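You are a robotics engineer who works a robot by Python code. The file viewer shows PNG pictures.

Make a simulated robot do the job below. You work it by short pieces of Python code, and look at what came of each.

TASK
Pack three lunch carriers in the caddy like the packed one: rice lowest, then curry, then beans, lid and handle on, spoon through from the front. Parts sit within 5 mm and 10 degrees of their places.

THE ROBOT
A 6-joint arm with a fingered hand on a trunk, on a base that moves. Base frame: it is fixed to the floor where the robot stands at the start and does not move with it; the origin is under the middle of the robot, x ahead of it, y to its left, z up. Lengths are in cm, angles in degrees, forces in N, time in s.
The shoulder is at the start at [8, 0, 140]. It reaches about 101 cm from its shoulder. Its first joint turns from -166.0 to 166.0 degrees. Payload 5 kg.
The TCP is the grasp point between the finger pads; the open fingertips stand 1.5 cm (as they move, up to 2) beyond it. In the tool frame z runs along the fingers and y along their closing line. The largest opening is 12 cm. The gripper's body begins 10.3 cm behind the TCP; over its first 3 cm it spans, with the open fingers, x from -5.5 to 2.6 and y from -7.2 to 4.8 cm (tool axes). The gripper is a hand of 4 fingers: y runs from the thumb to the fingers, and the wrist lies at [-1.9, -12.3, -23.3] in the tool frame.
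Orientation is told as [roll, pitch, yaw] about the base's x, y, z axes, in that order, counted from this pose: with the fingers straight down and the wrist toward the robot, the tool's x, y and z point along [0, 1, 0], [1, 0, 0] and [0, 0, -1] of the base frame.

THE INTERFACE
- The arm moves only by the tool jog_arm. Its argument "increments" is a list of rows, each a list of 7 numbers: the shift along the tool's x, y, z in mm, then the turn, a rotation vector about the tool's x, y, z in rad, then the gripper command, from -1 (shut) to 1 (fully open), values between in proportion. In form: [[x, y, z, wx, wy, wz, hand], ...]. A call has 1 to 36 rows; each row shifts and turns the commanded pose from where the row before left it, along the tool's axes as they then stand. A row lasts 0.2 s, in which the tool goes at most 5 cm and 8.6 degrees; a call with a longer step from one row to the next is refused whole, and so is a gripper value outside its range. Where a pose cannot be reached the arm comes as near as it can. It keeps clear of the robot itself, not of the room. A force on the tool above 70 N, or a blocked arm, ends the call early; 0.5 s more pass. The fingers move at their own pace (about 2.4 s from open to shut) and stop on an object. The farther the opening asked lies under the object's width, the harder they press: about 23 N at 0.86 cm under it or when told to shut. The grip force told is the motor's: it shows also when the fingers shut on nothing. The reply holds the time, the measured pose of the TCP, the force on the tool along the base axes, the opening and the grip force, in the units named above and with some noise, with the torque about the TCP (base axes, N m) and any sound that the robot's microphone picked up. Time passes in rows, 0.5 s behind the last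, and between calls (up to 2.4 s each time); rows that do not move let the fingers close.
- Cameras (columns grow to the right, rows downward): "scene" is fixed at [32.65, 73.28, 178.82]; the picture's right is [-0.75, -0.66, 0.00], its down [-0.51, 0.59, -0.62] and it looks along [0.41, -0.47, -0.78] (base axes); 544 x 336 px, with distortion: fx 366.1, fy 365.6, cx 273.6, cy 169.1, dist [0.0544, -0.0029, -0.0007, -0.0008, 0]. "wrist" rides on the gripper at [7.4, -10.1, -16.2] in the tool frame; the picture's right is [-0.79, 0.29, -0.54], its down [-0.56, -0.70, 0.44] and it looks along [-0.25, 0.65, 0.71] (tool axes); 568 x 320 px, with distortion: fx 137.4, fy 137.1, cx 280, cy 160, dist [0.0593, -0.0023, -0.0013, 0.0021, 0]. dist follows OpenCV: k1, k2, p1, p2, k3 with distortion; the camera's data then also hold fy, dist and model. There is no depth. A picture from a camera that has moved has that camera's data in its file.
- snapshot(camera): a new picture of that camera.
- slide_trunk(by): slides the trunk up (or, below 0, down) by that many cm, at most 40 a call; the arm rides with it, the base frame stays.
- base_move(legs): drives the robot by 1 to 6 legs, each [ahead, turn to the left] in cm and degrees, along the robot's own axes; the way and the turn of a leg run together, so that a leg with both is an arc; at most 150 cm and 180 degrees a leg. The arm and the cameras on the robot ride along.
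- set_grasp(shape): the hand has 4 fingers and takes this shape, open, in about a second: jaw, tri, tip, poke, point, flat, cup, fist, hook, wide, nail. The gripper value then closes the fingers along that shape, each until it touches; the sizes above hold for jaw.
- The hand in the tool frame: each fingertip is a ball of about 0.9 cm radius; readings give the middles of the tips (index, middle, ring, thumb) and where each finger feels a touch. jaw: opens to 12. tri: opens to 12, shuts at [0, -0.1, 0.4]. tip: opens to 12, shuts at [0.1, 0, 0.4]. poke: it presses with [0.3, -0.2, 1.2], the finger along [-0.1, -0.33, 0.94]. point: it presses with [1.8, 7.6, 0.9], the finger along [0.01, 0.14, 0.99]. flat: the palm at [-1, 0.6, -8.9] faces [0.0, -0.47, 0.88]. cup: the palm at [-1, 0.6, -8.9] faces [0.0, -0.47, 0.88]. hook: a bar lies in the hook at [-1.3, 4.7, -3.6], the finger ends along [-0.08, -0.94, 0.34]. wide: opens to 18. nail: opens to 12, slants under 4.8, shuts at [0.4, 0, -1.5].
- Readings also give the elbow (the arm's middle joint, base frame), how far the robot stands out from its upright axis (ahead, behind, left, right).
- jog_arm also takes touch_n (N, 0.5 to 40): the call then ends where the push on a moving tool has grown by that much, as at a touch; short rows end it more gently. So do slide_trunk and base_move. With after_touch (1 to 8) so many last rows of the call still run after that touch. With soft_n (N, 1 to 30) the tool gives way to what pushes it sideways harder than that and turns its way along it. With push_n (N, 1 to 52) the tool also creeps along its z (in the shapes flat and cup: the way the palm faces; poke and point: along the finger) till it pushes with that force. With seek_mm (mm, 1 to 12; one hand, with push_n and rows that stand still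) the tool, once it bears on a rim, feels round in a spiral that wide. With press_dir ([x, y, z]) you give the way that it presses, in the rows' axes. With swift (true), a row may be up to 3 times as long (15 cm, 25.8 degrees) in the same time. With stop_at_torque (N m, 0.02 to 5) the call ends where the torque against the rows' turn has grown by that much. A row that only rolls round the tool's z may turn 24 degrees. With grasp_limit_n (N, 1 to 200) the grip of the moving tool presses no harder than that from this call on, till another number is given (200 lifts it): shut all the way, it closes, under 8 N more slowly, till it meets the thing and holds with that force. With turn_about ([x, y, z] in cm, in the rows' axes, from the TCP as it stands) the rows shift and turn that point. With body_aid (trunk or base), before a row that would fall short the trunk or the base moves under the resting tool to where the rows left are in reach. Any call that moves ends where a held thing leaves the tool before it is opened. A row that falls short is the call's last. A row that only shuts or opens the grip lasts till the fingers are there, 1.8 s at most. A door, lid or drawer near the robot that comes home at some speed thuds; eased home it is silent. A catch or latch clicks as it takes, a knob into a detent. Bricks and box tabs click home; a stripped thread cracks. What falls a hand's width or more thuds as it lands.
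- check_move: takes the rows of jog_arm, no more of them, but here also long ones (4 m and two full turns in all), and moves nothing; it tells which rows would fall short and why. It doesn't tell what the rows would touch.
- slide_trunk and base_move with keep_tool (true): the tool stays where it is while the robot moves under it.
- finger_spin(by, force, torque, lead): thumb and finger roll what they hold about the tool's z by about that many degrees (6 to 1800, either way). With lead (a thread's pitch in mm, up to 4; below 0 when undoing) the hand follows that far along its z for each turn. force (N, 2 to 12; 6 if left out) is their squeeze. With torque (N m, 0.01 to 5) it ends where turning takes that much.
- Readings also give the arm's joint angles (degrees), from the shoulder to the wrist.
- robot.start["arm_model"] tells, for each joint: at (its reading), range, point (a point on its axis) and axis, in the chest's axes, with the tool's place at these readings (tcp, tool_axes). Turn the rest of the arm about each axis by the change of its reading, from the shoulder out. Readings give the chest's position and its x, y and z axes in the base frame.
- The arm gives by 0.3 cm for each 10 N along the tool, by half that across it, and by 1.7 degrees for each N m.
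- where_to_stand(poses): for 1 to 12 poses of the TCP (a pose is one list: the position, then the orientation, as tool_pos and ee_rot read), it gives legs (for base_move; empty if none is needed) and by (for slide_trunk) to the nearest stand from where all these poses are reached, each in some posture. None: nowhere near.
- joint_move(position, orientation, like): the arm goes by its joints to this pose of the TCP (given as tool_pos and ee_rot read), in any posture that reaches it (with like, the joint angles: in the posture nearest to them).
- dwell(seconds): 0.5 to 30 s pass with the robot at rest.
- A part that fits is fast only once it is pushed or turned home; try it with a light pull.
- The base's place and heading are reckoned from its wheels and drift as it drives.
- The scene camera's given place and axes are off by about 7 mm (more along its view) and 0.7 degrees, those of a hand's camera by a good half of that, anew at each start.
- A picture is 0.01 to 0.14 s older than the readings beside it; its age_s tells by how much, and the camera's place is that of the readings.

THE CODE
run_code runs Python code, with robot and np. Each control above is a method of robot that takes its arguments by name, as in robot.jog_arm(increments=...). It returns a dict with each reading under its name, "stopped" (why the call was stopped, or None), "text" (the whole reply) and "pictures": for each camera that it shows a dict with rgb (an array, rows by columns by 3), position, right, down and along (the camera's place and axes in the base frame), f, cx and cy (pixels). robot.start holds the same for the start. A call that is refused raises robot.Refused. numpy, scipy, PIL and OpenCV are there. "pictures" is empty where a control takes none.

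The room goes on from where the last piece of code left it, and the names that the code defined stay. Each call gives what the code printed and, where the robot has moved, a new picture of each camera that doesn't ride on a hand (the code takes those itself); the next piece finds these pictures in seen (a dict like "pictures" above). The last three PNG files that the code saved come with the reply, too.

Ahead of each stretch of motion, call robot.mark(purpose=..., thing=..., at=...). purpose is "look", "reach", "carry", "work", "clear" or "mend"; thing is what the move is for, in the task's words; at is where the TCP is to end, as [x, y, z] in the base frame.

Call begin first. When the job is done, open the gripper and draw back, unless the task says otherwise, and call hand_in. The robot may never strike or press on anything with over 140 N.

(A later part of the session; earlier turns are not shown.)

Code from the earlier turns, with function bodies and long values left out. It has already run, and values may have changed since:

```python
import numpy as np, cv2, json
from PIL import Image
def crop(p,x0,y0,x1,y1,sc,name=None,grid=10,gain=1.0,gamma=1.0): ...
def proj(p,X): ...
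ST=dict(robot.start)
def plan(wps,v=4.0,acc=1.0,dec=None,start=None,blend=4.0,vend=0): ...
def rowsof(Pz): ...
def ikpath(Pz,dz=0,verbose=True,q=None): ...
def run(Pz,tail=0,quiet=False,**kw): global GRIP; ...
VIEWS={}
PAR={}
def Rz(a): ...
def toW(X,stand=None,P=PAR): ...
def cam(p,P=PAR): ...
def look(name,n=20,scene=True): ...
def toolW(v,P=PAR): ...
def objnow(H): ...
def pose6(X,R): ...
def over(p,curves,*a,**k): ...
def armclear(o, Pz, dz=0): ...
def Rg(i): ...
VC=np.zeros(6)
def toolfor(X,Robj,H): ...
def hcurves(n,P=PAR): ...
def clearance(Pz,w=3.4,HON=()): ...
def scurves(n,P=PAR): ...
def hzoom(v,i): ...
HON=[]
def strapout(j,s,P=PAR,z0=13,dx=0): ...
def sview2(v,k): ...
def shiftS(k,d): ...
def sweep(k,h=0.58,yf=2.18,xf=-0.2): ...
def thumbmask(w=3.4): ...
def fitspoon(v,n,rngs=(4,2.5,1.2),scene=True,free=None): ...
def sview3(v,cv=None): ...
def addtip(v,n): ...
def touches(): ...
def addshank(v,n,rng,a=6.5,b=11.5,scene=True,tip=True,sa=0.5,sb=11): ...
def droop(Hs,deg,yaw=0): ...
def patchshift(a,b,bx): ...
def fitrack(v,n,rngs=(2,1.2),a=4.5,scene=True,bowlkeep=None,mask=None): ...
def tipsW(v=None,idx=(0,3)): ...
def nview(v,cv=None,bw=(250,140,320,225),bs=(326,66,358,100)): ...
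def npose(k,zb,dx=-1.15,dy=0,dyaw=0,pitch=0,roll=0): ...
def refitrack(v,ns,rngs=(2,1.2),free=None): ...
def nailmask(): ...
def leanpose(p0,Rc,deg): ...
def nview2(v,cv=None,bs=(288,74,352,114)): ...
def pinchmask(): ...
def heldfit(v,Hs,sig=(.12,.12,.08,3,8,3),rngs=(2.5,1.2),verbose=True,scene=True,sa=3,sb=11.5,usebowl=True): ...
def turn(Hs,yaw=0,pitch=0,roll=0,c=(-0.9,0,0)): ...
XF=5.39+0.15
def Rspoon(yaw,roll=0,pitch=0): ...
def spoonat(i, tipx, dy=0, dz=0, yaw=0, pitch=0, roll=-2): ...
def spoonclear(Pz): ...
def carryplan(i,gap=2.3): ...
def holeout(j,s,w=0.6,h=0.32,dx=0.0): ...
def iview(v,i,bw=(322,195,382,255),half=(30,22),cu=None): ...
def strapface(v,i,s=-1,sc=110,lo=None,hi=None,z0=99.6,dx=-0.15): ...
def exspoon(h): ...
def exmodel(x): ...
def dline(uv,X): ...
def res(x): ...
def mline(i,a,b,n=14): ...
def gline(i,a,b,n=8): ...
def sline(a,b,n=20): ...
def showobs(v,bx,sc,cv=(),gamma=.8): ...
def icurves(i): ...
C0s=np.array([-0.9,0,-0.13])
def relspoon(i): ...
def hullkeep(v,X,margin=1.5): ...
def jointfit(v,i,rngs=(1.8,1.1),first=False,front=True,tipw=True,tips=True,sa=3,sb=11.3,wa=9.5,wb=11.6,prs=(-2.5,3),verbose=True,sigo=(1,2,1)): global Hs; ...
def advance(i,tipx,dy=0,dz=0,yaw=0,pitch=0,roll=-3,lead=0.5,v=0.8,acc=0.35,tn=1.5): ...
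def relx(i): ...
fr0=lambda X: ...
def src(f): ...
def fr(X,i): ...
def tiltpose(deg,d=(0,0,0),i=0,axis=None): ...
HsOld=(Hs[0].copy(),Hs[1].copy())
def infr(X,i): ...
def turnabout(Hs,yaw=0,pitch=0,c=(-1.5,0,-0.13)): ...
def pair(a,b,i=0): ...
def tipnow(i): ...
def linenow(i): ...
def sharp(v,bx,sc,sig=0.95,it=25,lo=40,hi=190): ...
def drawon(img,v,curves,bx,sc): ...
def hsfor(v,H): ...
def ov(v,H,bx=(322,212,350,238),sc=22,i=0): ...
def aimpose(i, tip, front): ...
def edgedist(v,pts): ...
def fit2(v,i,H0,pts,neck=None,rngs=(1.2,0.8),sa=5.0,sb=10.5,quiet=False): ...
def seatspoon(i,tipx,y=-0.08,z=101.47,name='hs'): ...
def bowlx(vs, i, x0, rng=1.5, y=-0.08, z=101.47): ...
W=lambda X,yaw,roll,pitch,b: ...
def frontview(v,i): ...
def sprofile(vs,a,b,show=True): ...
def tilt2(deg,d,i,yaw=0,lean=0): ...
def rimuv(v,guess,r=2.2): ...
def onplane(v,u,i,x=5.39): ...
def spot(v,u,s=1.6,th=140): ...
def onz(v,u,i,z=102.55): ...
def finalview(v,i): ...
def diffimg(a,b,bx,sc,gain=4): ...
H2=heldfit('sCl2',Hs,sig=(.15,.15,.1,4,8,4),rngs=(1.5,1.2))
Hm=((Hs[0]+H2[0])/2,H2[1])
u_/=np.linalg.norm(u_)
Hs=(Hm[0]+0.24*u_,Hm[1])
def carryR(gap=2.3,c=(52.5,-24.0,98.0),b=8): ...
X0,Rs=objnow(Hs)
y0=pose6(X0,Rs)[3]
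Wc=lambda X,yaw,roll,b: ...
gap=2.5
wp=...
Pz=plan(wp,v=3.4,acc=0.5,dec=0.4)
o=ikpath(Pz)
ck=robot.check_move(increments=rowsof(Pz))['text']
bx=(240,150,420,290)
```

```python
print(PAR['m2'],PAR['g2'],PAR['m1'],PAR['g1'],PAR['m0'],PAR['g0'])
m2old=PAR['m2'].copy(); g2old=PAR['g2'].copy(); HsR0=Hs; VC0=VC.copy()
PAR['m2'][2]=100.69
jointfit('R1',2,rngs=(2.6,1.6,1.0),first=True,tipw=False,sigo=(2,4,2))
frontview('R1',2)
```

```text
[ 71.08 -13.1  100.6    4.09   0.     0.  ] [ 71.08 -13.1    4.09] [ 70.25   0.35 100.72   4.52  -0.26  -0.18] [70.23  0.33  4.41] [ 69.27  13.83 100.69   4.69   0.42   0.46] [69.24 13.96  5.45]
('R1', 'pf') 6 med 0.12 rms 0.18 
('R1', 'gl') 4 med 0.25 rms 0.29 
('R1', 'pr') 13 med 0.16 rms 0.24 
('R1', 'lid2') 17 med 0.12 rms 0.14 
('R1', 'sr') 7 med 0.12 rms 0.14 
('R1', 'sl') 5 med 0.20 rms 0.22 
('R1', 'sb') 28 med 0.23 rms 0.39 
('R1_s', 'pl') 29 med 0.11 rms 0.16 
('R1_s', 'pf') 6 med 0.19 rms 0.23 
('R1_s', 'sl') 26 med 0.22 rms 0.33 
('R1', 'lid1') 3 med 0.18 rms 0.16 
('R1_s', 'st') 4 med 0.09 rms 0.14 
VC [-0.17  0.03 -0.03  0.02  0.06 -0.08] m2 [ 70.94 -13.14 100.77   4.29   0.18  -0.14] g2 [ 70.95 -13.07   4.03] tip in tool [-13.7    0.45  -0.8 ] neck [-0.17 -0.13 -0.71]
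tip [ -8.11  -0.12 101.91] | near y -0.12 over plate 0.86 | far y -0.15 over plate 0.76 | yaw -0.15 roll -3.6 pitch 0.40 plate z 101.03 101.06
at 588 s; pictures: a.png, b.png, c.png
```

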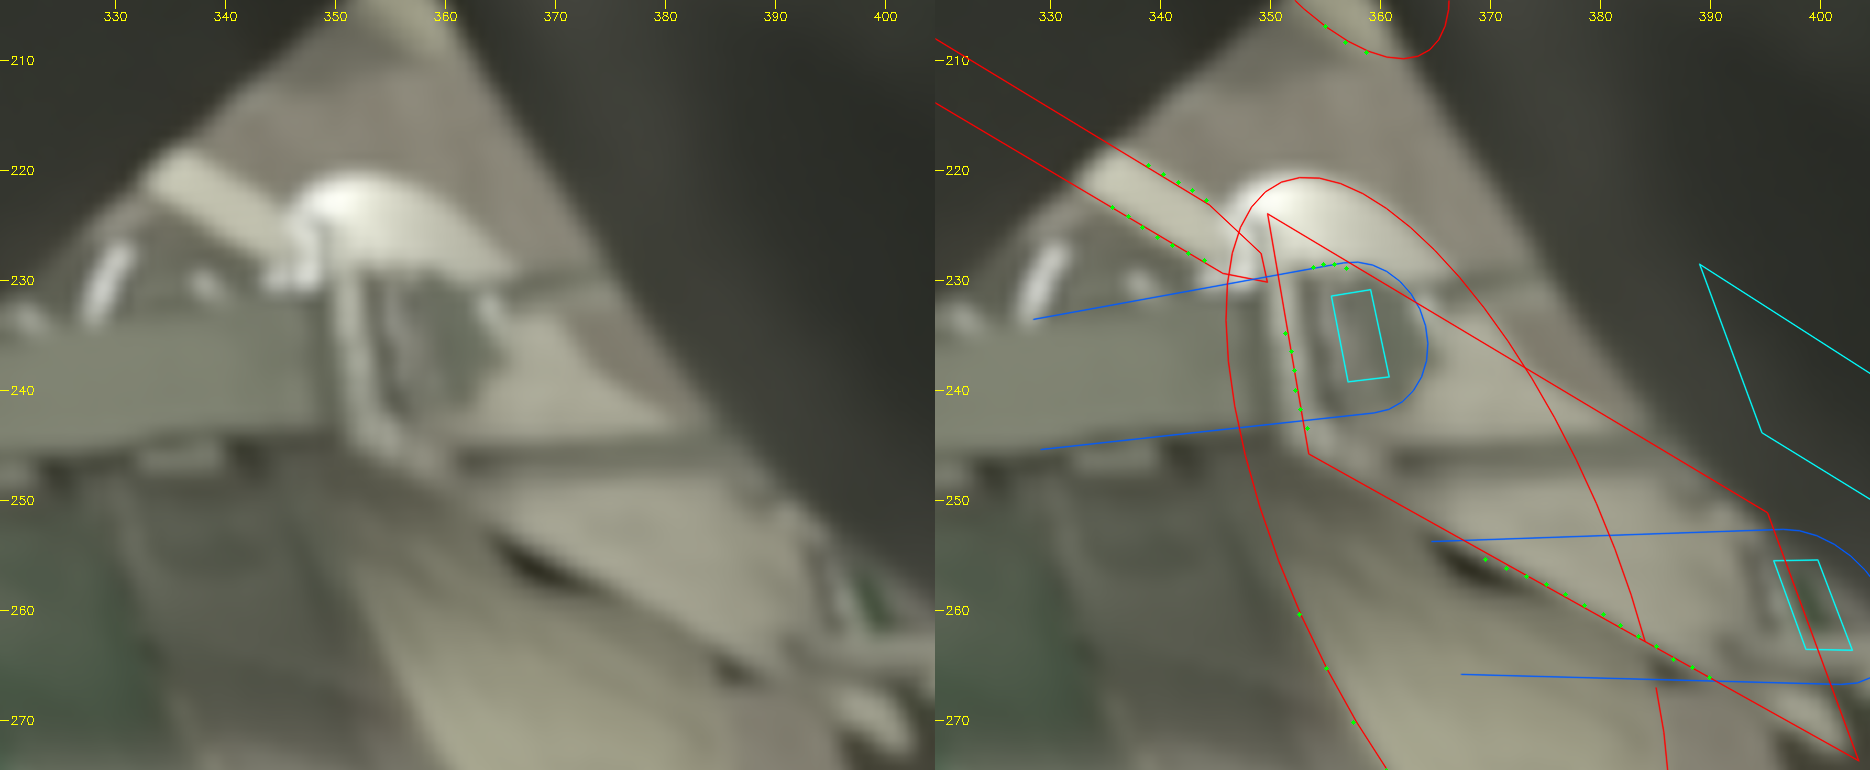

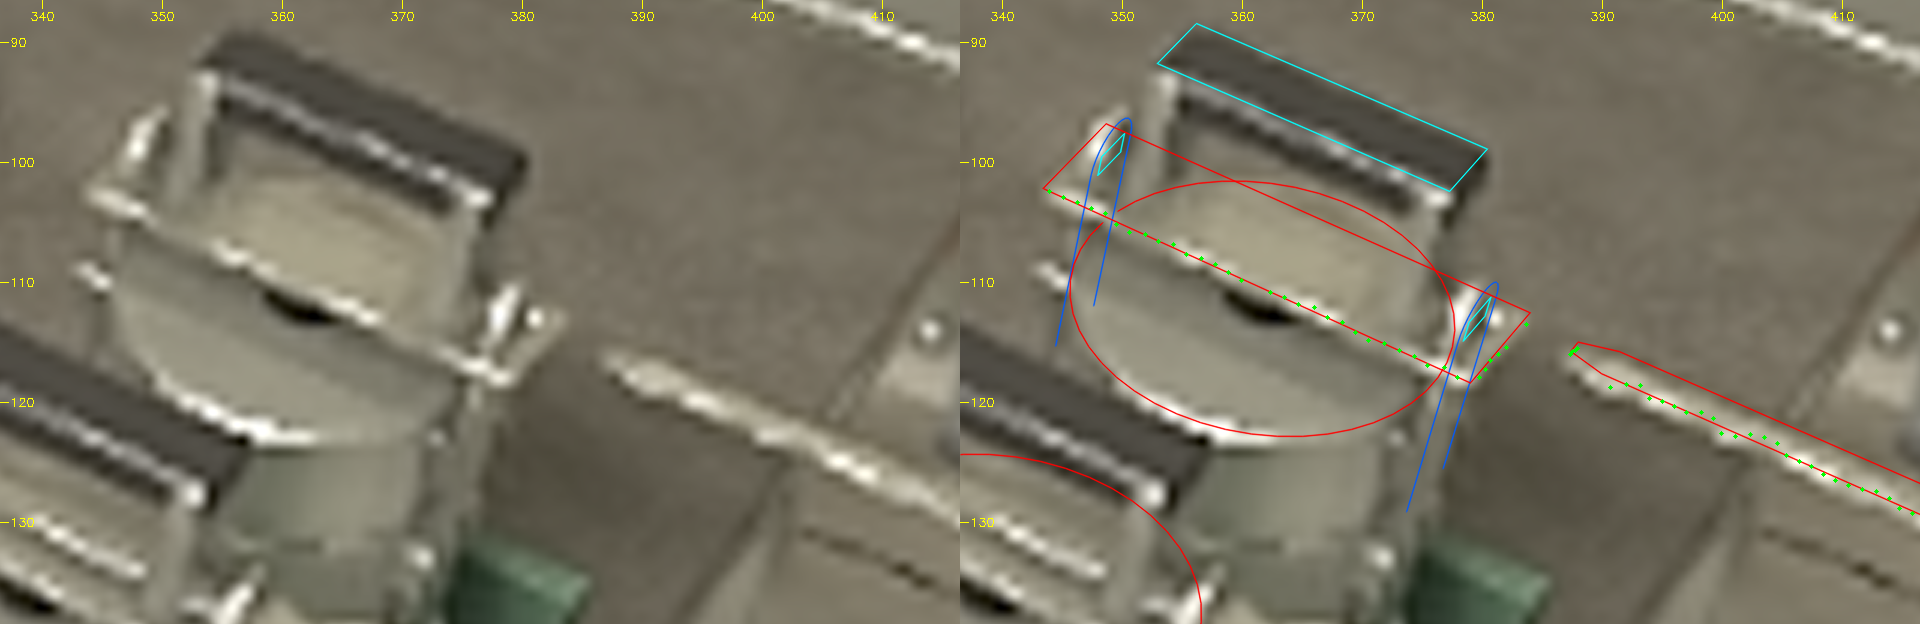

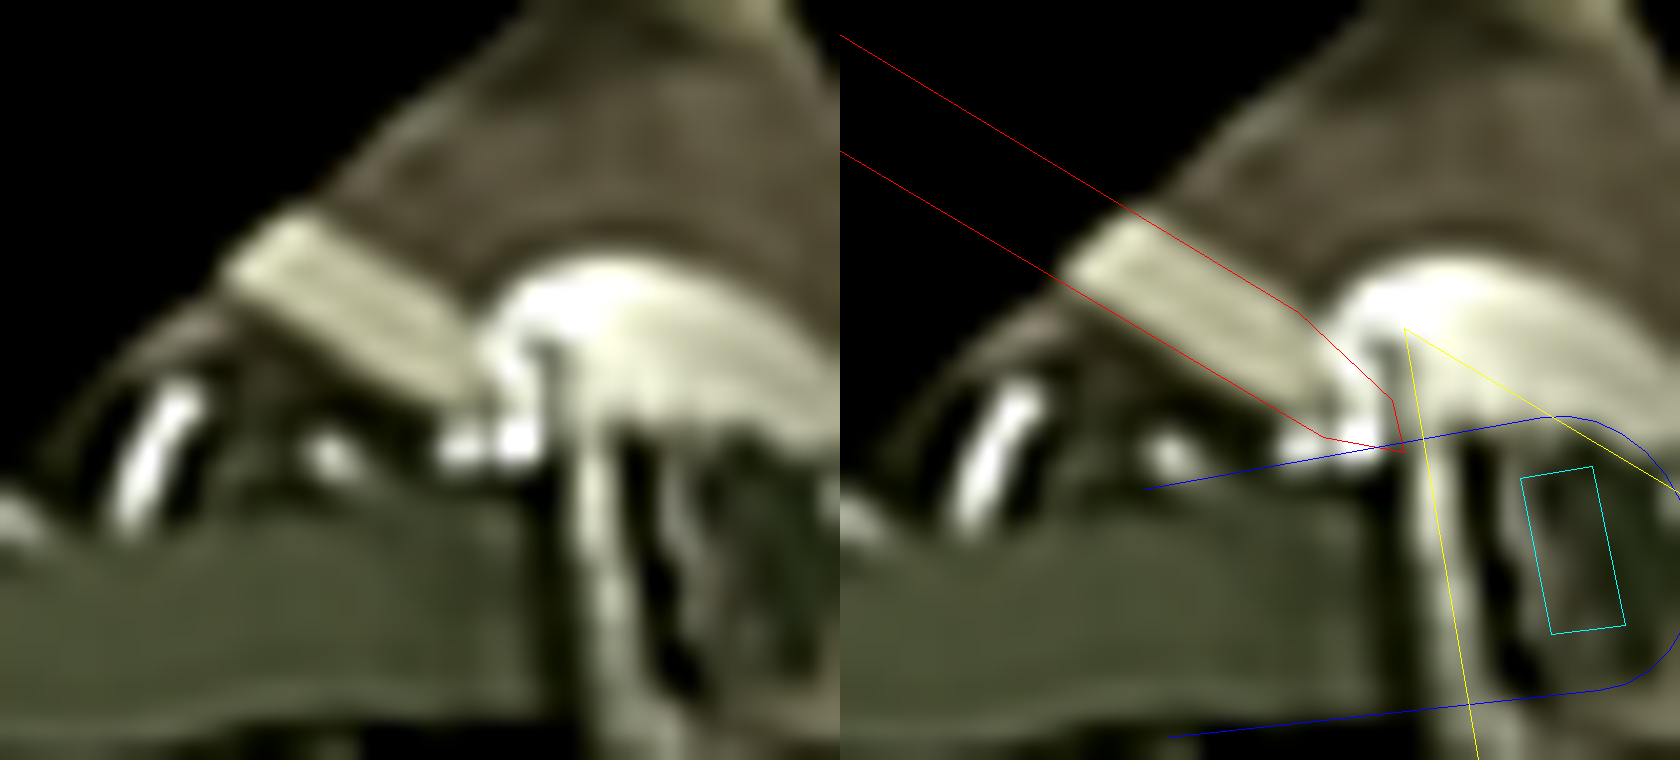

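```python
def fv(v,i,H,bx=(336,214,372,250),sc=16):
    hsfor(v,H); im=sharp(v,bx,sc,it=10,lo=60,hi=230)
    return np.vstack([im,drawon(im,v,[scurves('hs')[0],(holeout(i,-1),1),(strapout(i,-1,z0=14,dx=-0.15),3),(hcurves('m%d'%i)[0],4)],bx,sc)])
Image.fromarray(np.hstack([fv('sAh',1,HsOld),fv('sAh3',1,HsOld),fv('R1',2,Hs)])).save('a.png')
hsfor('R1',Hs)
for u0 in ([348,98.5],[378.3,112.5]):
    u=spot('R1_s',u0); print(u,onz('R1_s',u,2))
for v in('sAh','sAh2','sAh3','sAi1','sAi2','sAi3','sAj1'):
    st=VIEWS[v]['st']; print(v,st['time'],st['tool_pos'],st['ee_rot'],PAR['v_'+v][:3])
```

```text
[348.06  98.27] [5.35 0.75]
[378.53 112.52] [-5.46  0.98]
sAh 537.4 [49.83, -2.12, 100.68] [-0.8, -4.4, 89.3] [-0.16  0.1   0.04]
sAh2 539.6 [52.08, -2.42, 101.01] [-1.9, -9.8, 92.3] [-0.16  0.    0.05]
sAh3 540.6 [52.21, -2.34, 100.68] [-1.9, -9.8, 92.3] [-0.23  0.06  0.11]
sAi1 542.0 [52.48, -2.43, 100.64] [-1.7, -9.1, 92.4] [-0.18  0.02  0.1 ]
sAi2 543.1 [52.24, -2.47, 100.78] [-1.4, -9.5, 91.7] [-0.13  0.09  0.06]
sAi3 545.9 [54.44, -2.17, 101.13] [-1.8, -9.7, 91.7] [-0.12  0.08  0.06]
sAj1 550.0 [62.65, -1.68, 100.84] [-2.6, -10.5, 92.0] [-0.1   0.2   0.07]
at 588 s; pictures: a.png
```

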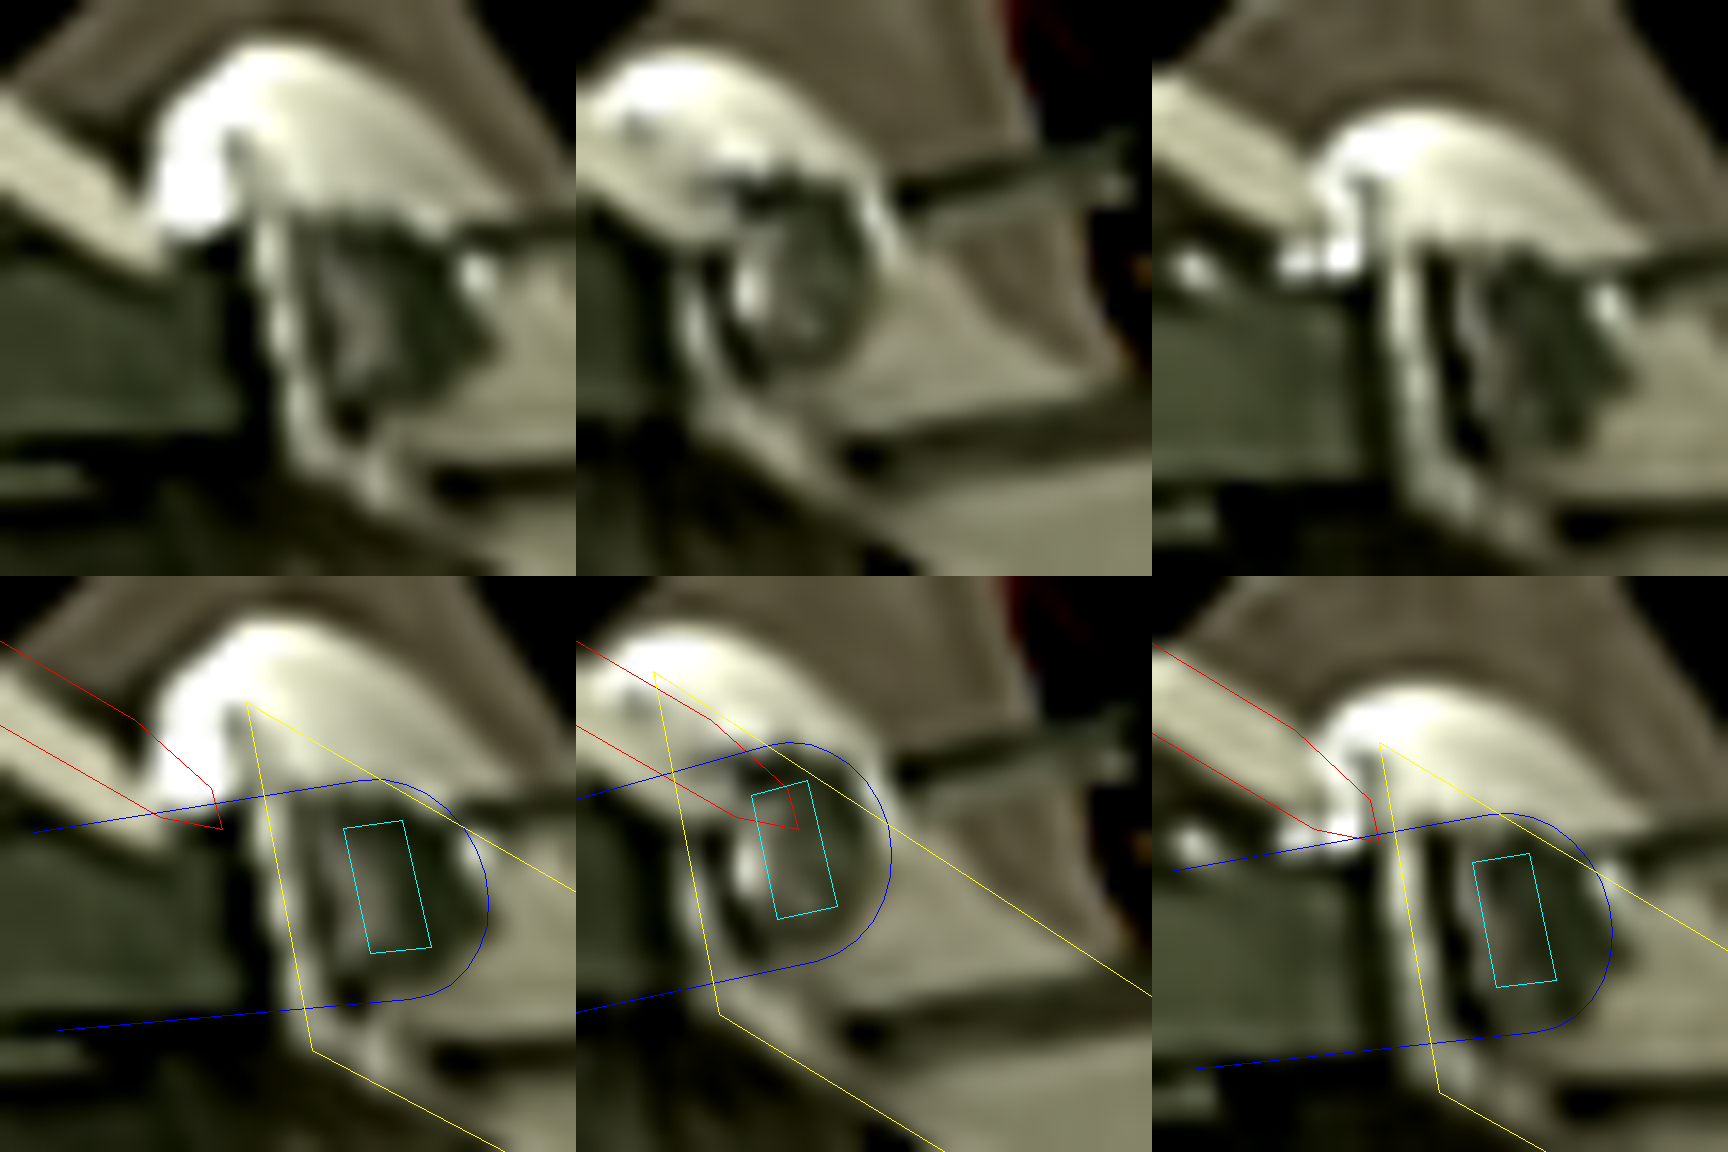

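```python
for v,i in(('sBh2_s',0),('sAh_s',1),('R1_s',2)):
    for x in(-5.46,5.35):
        u0=proj(cam(v),np.r_[PAR['g%d'%i][:2],0]+Rg(i)@[x,0.9,102.55])[0]
        try: u=spot(v,u0); print(v,x,u,onz(v,u,i))
        except Exception as e: print(v,x,e)
r=advance(2,-XF-0.4,dy=-0.13,dz=0.04,roll=-3,lead=1.3)
look('R2',n=30); PAR['v_R2'][:]=VC
jointfit('R2',2,rngs=(1.6,1.0),tipw=False,tips=False,sigo=(1,2,1))
frontview('R2',2)
```

```text
sBh2_s -5.46 [331.33 165.28] [-5.34  0.9 ]
sBh2_s 5.35 [298.92 147.45] [5.39 0.57]
sAh_s -5.46 [356.45 136.91] [-5.48  0.88]
sAh_s 5.35 [324.52 121.93] [5.22 1.09]
R1_s -5.46 [378.53 112.52] [-5.46  0.98]
R1_s 5.35 [348.06  98.27] [5.35 0.75]
rows 6 d [ 2.18  0.09 -0.31] [ 0.62 -0.36  0.15]
t 589.5 pos [ 52.78 -15.96 100.93] rot [ 0.05 -5.56 91.66] F [0.6, 0.1, 0.1] M [0.01, 0.0, 0.02] w 0.63 5.0 q [-16.5, 2.3, 0.0, 134.5, 23.0, -99.0, -23.2] chest [31.91, -61.98, 141.37]  
    {'touch': [[0.13, 0.56, -0.69], None, None, [0.08, -0.83, -0.65]]}
0 [ 0.57  1.21 -1.3 ] [0.13, 0.56, -0.69] r 0.99 contact over centre by -0.61 dx -0.44
1 [-1.16 -0.3  -6.86] no touch
3 [ 0.31 -1.57 -1.64] [0.08, -0.83, -0.65] r 1.26 contact over centre by -0.99 dx -0.23
('R2', 'pf') 4 med 0.13 rms 0.13 
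('R2', 'pr') 12 med 0.28 rms 0.32 
('R2', 'lid2') 17 med 0.20 rms 0.23 
('R2', 'sr') 8 med 0.15 rms 0.35 
('R2', 'sb') 29 med 0.24 rms 0.38 
('R2_s', 'pl') 29 med 0.10 rms 0.16 
('R2_s', 'pf') 5 med 0.15 rms 0.16 
('R2_s', 'sl') 25 med 0.25 rms 0.37 
('R2', 'gr') 3 med 0.42 rms 0.43 
VC [-0.2   0.16  0.07  0.03  0.05  0.08] m2 [ 70.94 -13.14 100.77   4.29   0.18  -0.14] g2 [ 70.95 -13.07   4.03] tip in tool [-13.71   0.46  -0.77] neck [-0.18 -0.15 -0.72]
tip [ -5.92  -0.1  101.66] | near y -0.10 over plate 0.62 | far y 0.02 over plate 0.56 | yaw 0.64 roll -4.1 pitch 0.19 plate z 101.03 101.06
at 589 s; pictures: scene, a.png, b.png, c.png
```

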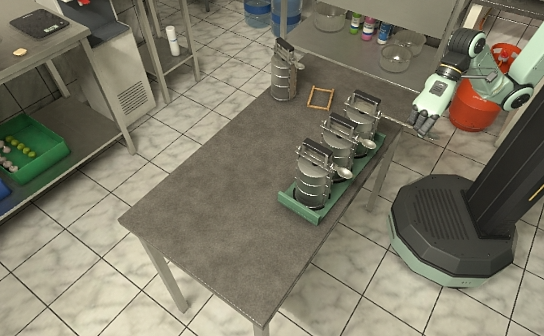

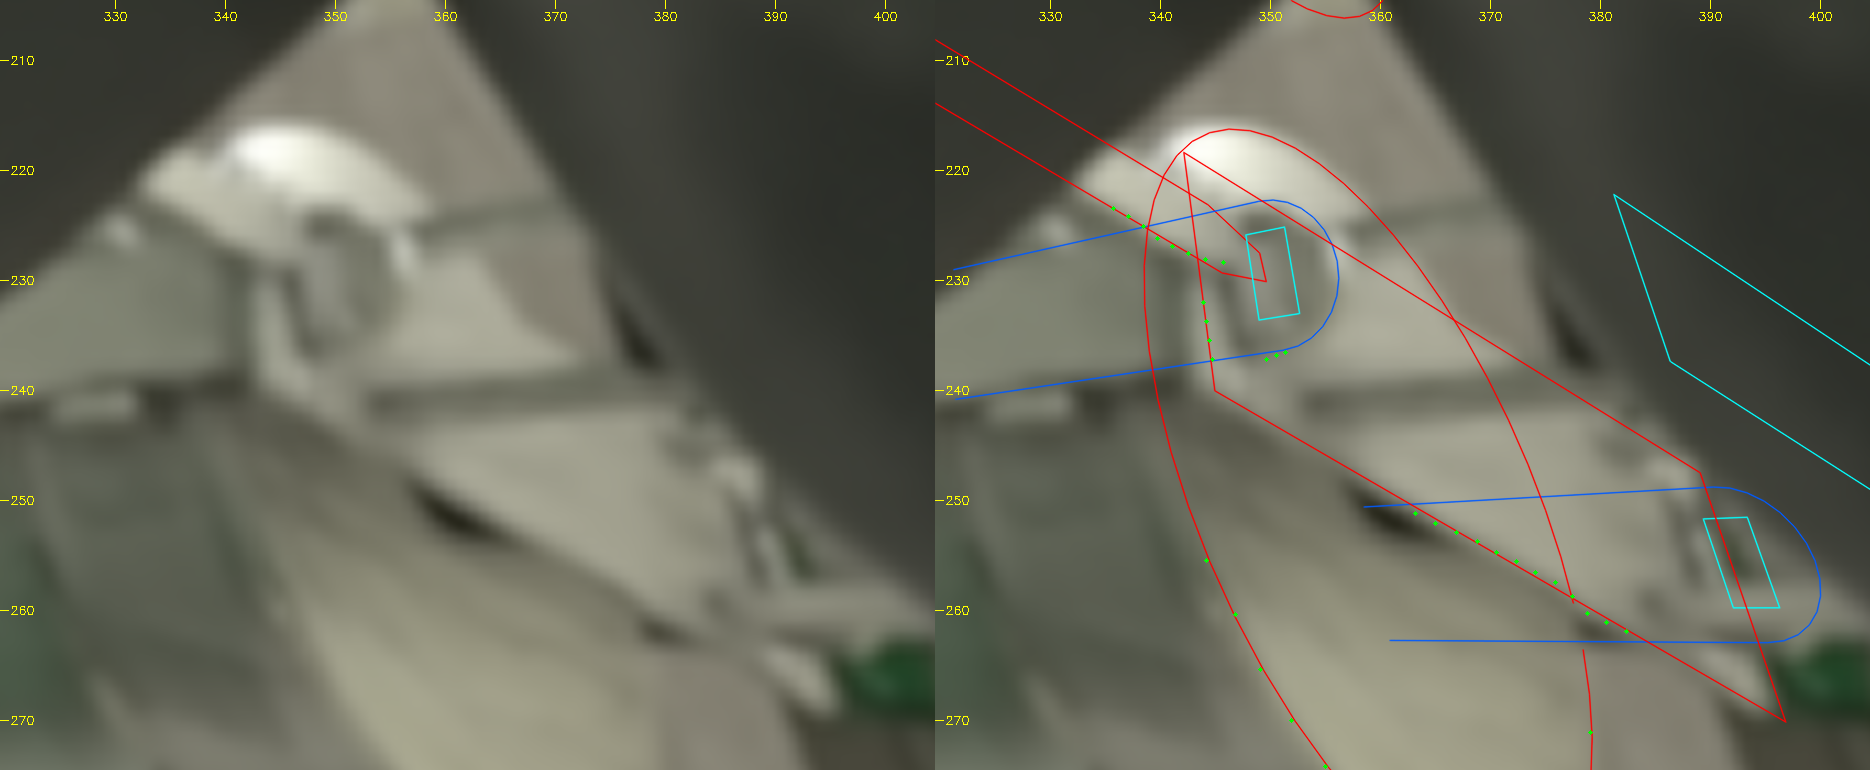

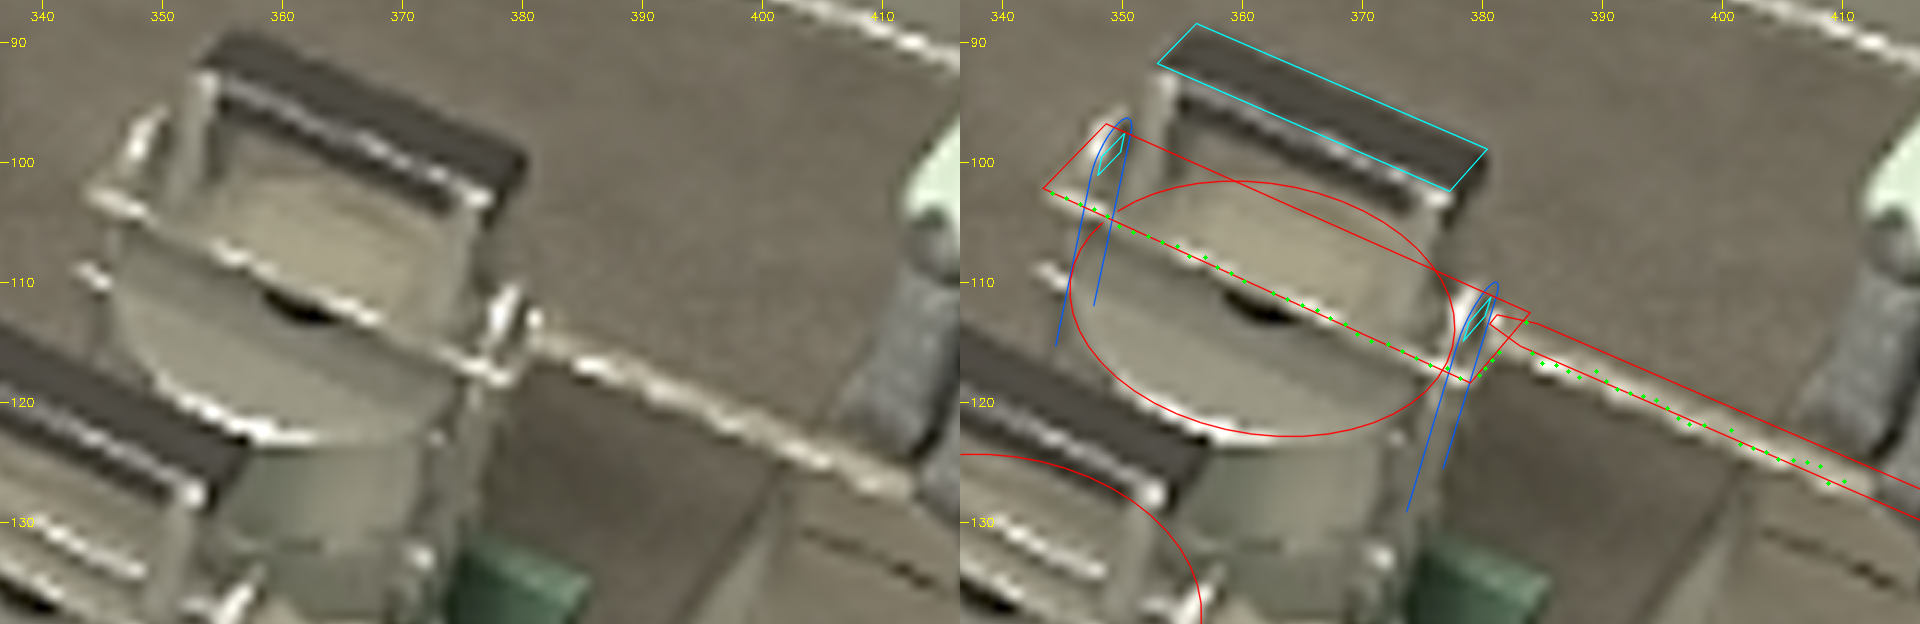

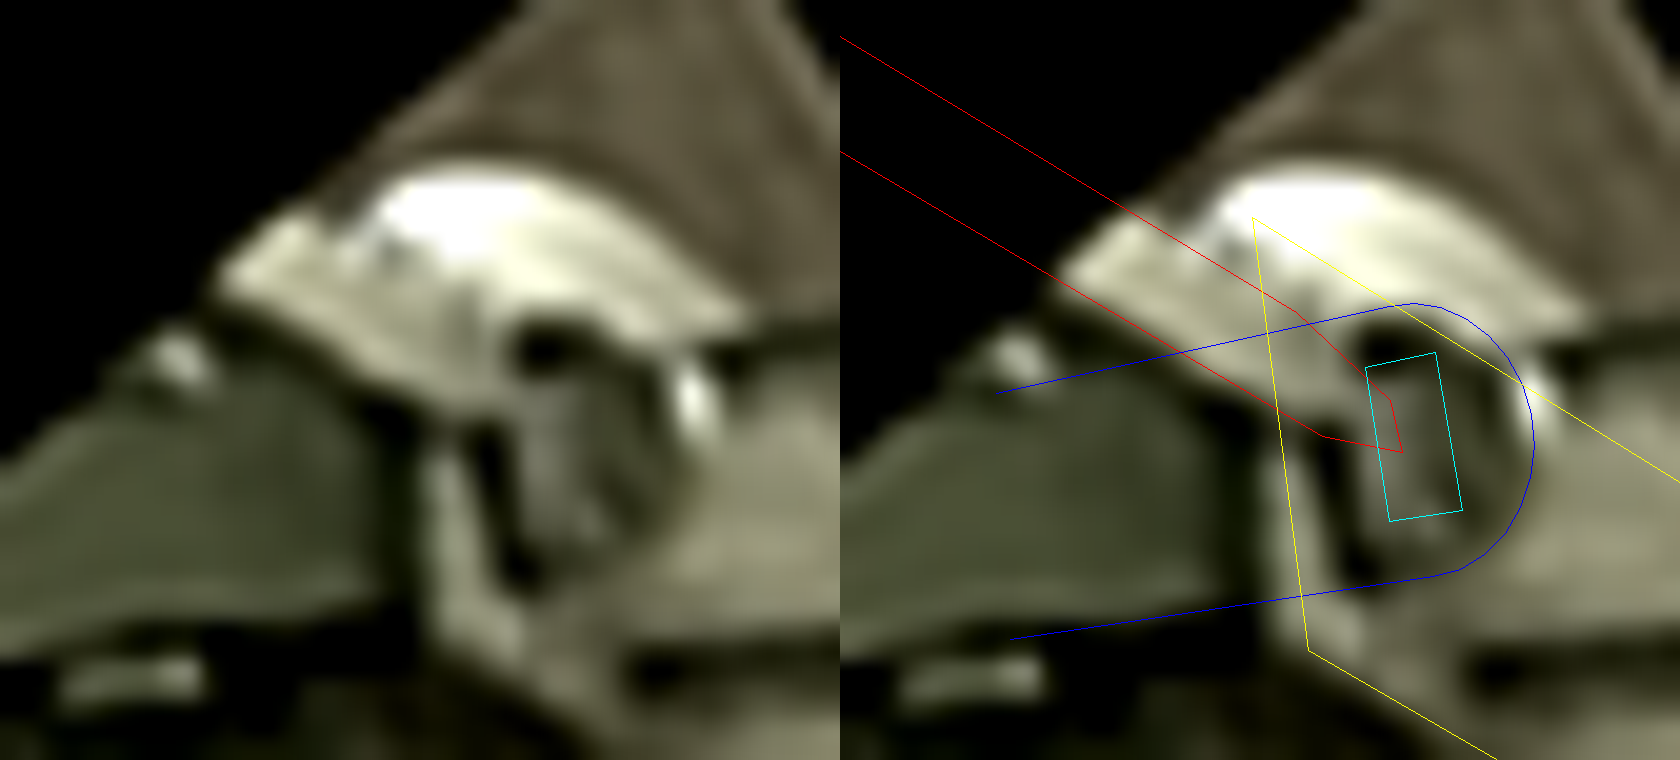

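```python
r=advance(2,-3.6,dy=-0.10,dz=0.05,yaw=0.3,roll=-3.5,lead=0.25,v=0.35,acc=0.2,tn=1.5)
look('R3',n=30); PAR['v_R3'][:]=VC
linenow(2)
pair('R2','R3',2)
```

```text
rows 9 d [2.31 0.24 0.01] [ 0.61 -0.15 -0.34]
t 591.6 pos [ 55.05 -15.69 101.05] rot [ 0.08 -6.38 91.22] F [-1.0, 0.7, -0.9] M [-0.02, 0.0, -0.01] w 0.63 4.7 q [-13.3, 3.7, 0.0, 132.5, 24.9, -98.5, -25.2] chest [31.91, -61.98, 141.37]  
    {'touch': [[0.07, 0.49, -0.66], None, None, [0.15, -0.93, -0.69]]}
0 [ 0.57  1.21 -1.3 ] [0.07, 0.49, -0.66] r 1.09 contact over centre by -0.64 dx -0.50
1 [-1.16 -0.3  -6.86] no touch
3 [ 0.31 -1.57 -1.64] [0.15, -0.93, -0.69] r 1.16 contact over centre by -0.95 dx -0.16
tip [ -3.63  -0.09 101.78] front hole [ -5.39  -0.1  101.79] rear hole [  5.39  -0.06 101.75]
at 592 s; pictures: scene, a.png, b.png
```

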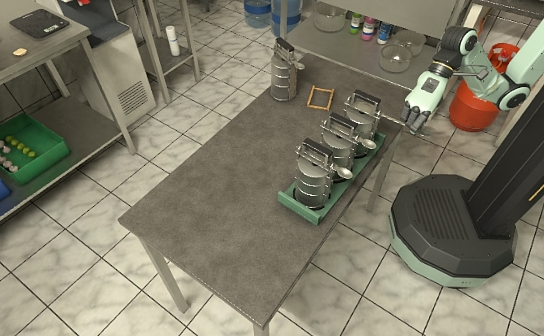

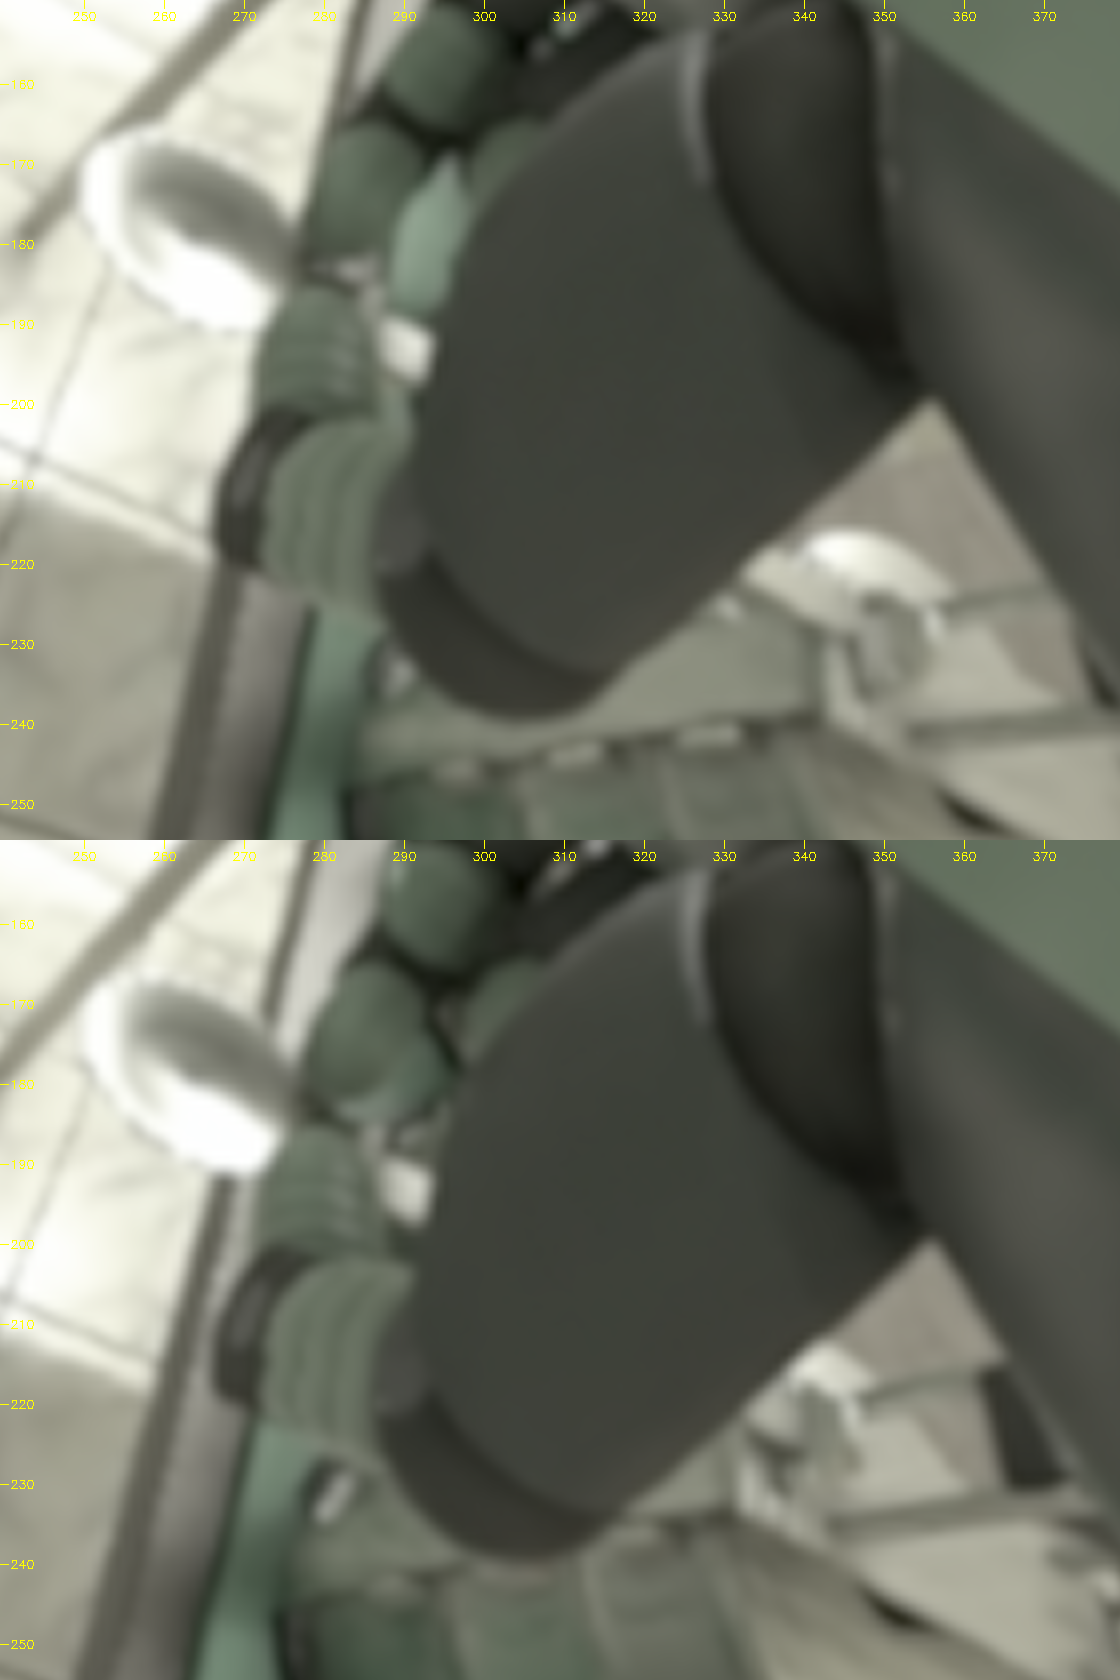

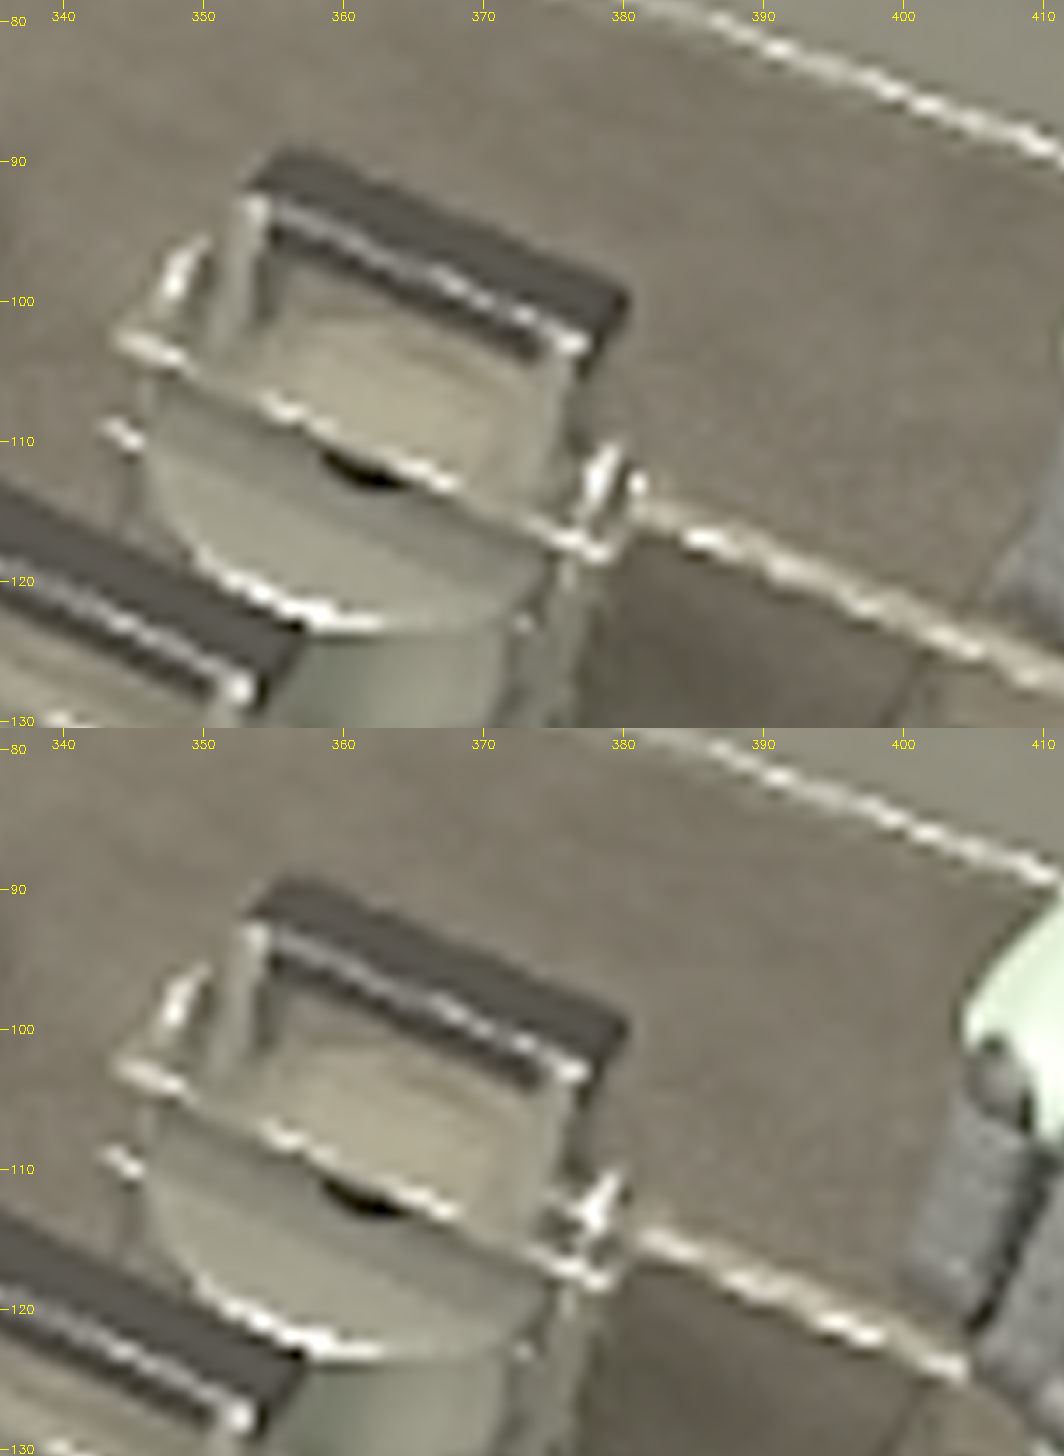

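```python
for v in('sAi3','sAj1','sAj2','sAj3','sAj4','sAj5','sAj6','sAj7','sArel','sBi9','sBj1','sBj2','sBj3','sBj4','sBj5','sBj6','R3'):
    st=VIEWS[v]['st']; i=1 if v[1]=='A' else (2 if v[0]=='R' else 0); t,R=toolW(v); F=np.array(st['fingertips'])
    print(v,st['time'],st['ee_rot'],st['gripper_width'],st['gripper_force'],'pinch',infr(t+R@[0.05,-0.2,-0.72],i).round(2),'ring',infr(t+R@F[2],i).round(2),'mid',infr(t+R@F[1],i).round(2),[None if q is None else 1 for q in (st.get('touch') or [])])
print(ST['fingertips'])
```

```text
sAi3 545.9 [-1.8, -9.7, 91.7] 0.61 4.7 pinch [-17.4   -0.1  101.71] ring [-14.37  -1.76 108.52] mid [-16.49  -1.38 107.61] [1, None, None, 1]
sAj1 550.0 [-2.6, -10.5, 92.0] 0.6 5.0 pinch [ -9.04  -0.09 101.54] ring [ -6.09  -1.81 108.37] mid [ -8.2   -1.44 107.43] [1, None, 1, 1]
sAj2 552.0 [-11.7, -9.1, 91.2] 0.57 3.0 pinch [ -8.62  -0.07 101.43] ring [ -6.7   -1.76 108.36] mid [ -8.66  -1.2  107.17] [1, None, None, 1]
sAj3 553.0 [-12.1, -9.4, 90.3] 0.58 3.2 pinch [ -8.71  -0.01 101.62] ring [ -6.87  -1.77 108.56] mid [ -8.82  -1.18 107.36] [1, None, None, 1]
sAj4 554.6 [-12.3, -9.5, 90.3] 0.43 3.6 pinch [ -8.21  -0.05 101.71] ring [ -6.53  -1.89 108.79] mid [ -8.35  -1.22 107.45] [1, None, 1, 1]
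sAj5 556.9 [-22.4, -9.3, 90.7] 0.44 2.5 pinch [ -6.87  -0.13 101.79] ring [ -6.4   -1.81 108.93] mid [ -8.06  -1.16 107.3 ] [1, None, None, 1]
sAj6 557.9 [-22.9, -9.2, 90.9] 0.44 2.7 pinch [ -7.04  -0.18 101.86] ring [ -6.62  -1.87 109.01] mid [ -8.27  -1.22 107.36] [1, None, None, 1]
sAj7 559.6 [-24.6, -9.5, 90.7] 0.44 3.1 pinch [ -6.55  -0.13 101.84] ring [ -6.38  -1.82 109.  ] mid [ -7.97  -1.16 107.31] [1, None, None, 1]
sArel 562.1 [-24.5, -9.6, 90.7] 1.95 0.1 pinch [ -7.81  -0.51 104.69] ring [ -7.24  -2.23 111.13] mid [ -8.81  -1.39 109.59] []
sBi9 506.1 [-11.3, -9.4, 92.1] 0.61 2.8 pinch [ -8.45   0.05 101.43] ring [ -6.52  -1.65 108.21] mid [ -8.5   -1.11 107.1 ] [1, None, None, 1]
sBj1 507.3 [-9.5, -9.3, 91.4] 0.61 3.0 pinch [ -8.64   0.08 101.51] ring [ -6.51  -1.62 108.23] mid [ -8.52  -1.07 107.18] [1, None, None, 1]
sBj2 508.8 [-10.2, -9.1, 91.5] 0.61 2.4 pinch [ -8.34  -0.02 101.52] ring [ -6.3   -1.72 108.27] mid [ -8.31  -1.17 107.19] [1, None, None, 1]
sBj3 510.2 [-10.9, -9.6, 90.7] 0.6 3.0 pinch [ -8.56  -0.17 101.49] ring [ -6.61  -1.93 108.24] mid [ -8.59  -1.34 107.15] [1, None, None, 1]
sBj4 511.9 [-10.8, -9.5, 89.8] 0.54 3.5 pinch [ -8.13  -0.16 101.47] ring [ -6.18  -1.92 108.43] mid [ -8.19  -1.33 107.14] [1, None, 1, 1]
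sBj5 513.6 [-18.7, -9.4, 90.5] 0.37 3.3 pinch [ -7.59  -0.11 101.57] ring [ -6.67  -1.9  108.61] mid [ -8.42  -1.2  107.19] [1, None, None, 1]
sBj6 515.5 [-22.3, -9.5, 91.0] 0.34 2.8 pinch [ -6.54  -0.05 101.68] ring [ -6.05  -1.82 108.77] mid [ -7.72  -1.13 107.25] [1, None, None, 1]
R3 591.6 [0.0, -6.3, 91.1] 0.63 4.7 pinch [-17.4   -0.18 101.82] ring [-14.09  -1.45 108.61] mid [-16.21  -1.01 107.91] [1, None, None, 1]
[[0.57, 1.21, -1.3], [-1.16, -0.3, -6.86], [-3.3, -0.57, -7.6], [0.31, -1.57, -1.64]]
at 592 s; pictures: none, as the robot has not moved
```

```python
r=advance(2,4.25,dy=-0.05,dz=0.07,yaw=0.3,pitch=-0.3,roll=-3.2,lead=3,v=1.0,acc=0.3,tn=1.7)
look('R4',n=30); PAR['v_R4'][:]=VC
linenow(2)
pair('R3','R4',2)
Image.fromarray(ov('R4',Hs,bx=(322,208,356,238),sc=22,i=2)).save('c.png')
```

```text
rows 12 d [ 7.87  0.52 -0.17] [ 0.11 -0.48  0.1 ]
t 595.7 pos [ 62.99 -15.11 100.7 ] rot [-0.32 -6.45 91.2 ] F [0.2, -0.5, 0.1] M [0.0, 0.02, -0.03] w 0.64 4.2 q [-4.2, 10.0, 0.0, 123.7, 30.3, -98.9, -32.4] chest [31.91, -61.97, 141.37]  
    {'touch': [[0.09, 0.55, -0.75], None, None, [0.06, -0.87, -0.72]]}
0 [ 0.57  1.21 -1.3 ] [0.09, 0.55, -0.75] r 0.98 contact over centre by -0.55 dx -0.48
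1 [-1.16 -0.3  -6.86] no touch
3 [ 0.31 -1.57 -1.64] [0.06, -0.87, -0.72] r 1.18 contact over centre by -0.92 dx -0.25
tip [  4.32  -0.03 101.52] front hole [ -5.39  -0.06 101.49] rear hole [  5.39  -0.03 101.53]
at 596 s; pictures: scene, a.png, b.png, c.png
```

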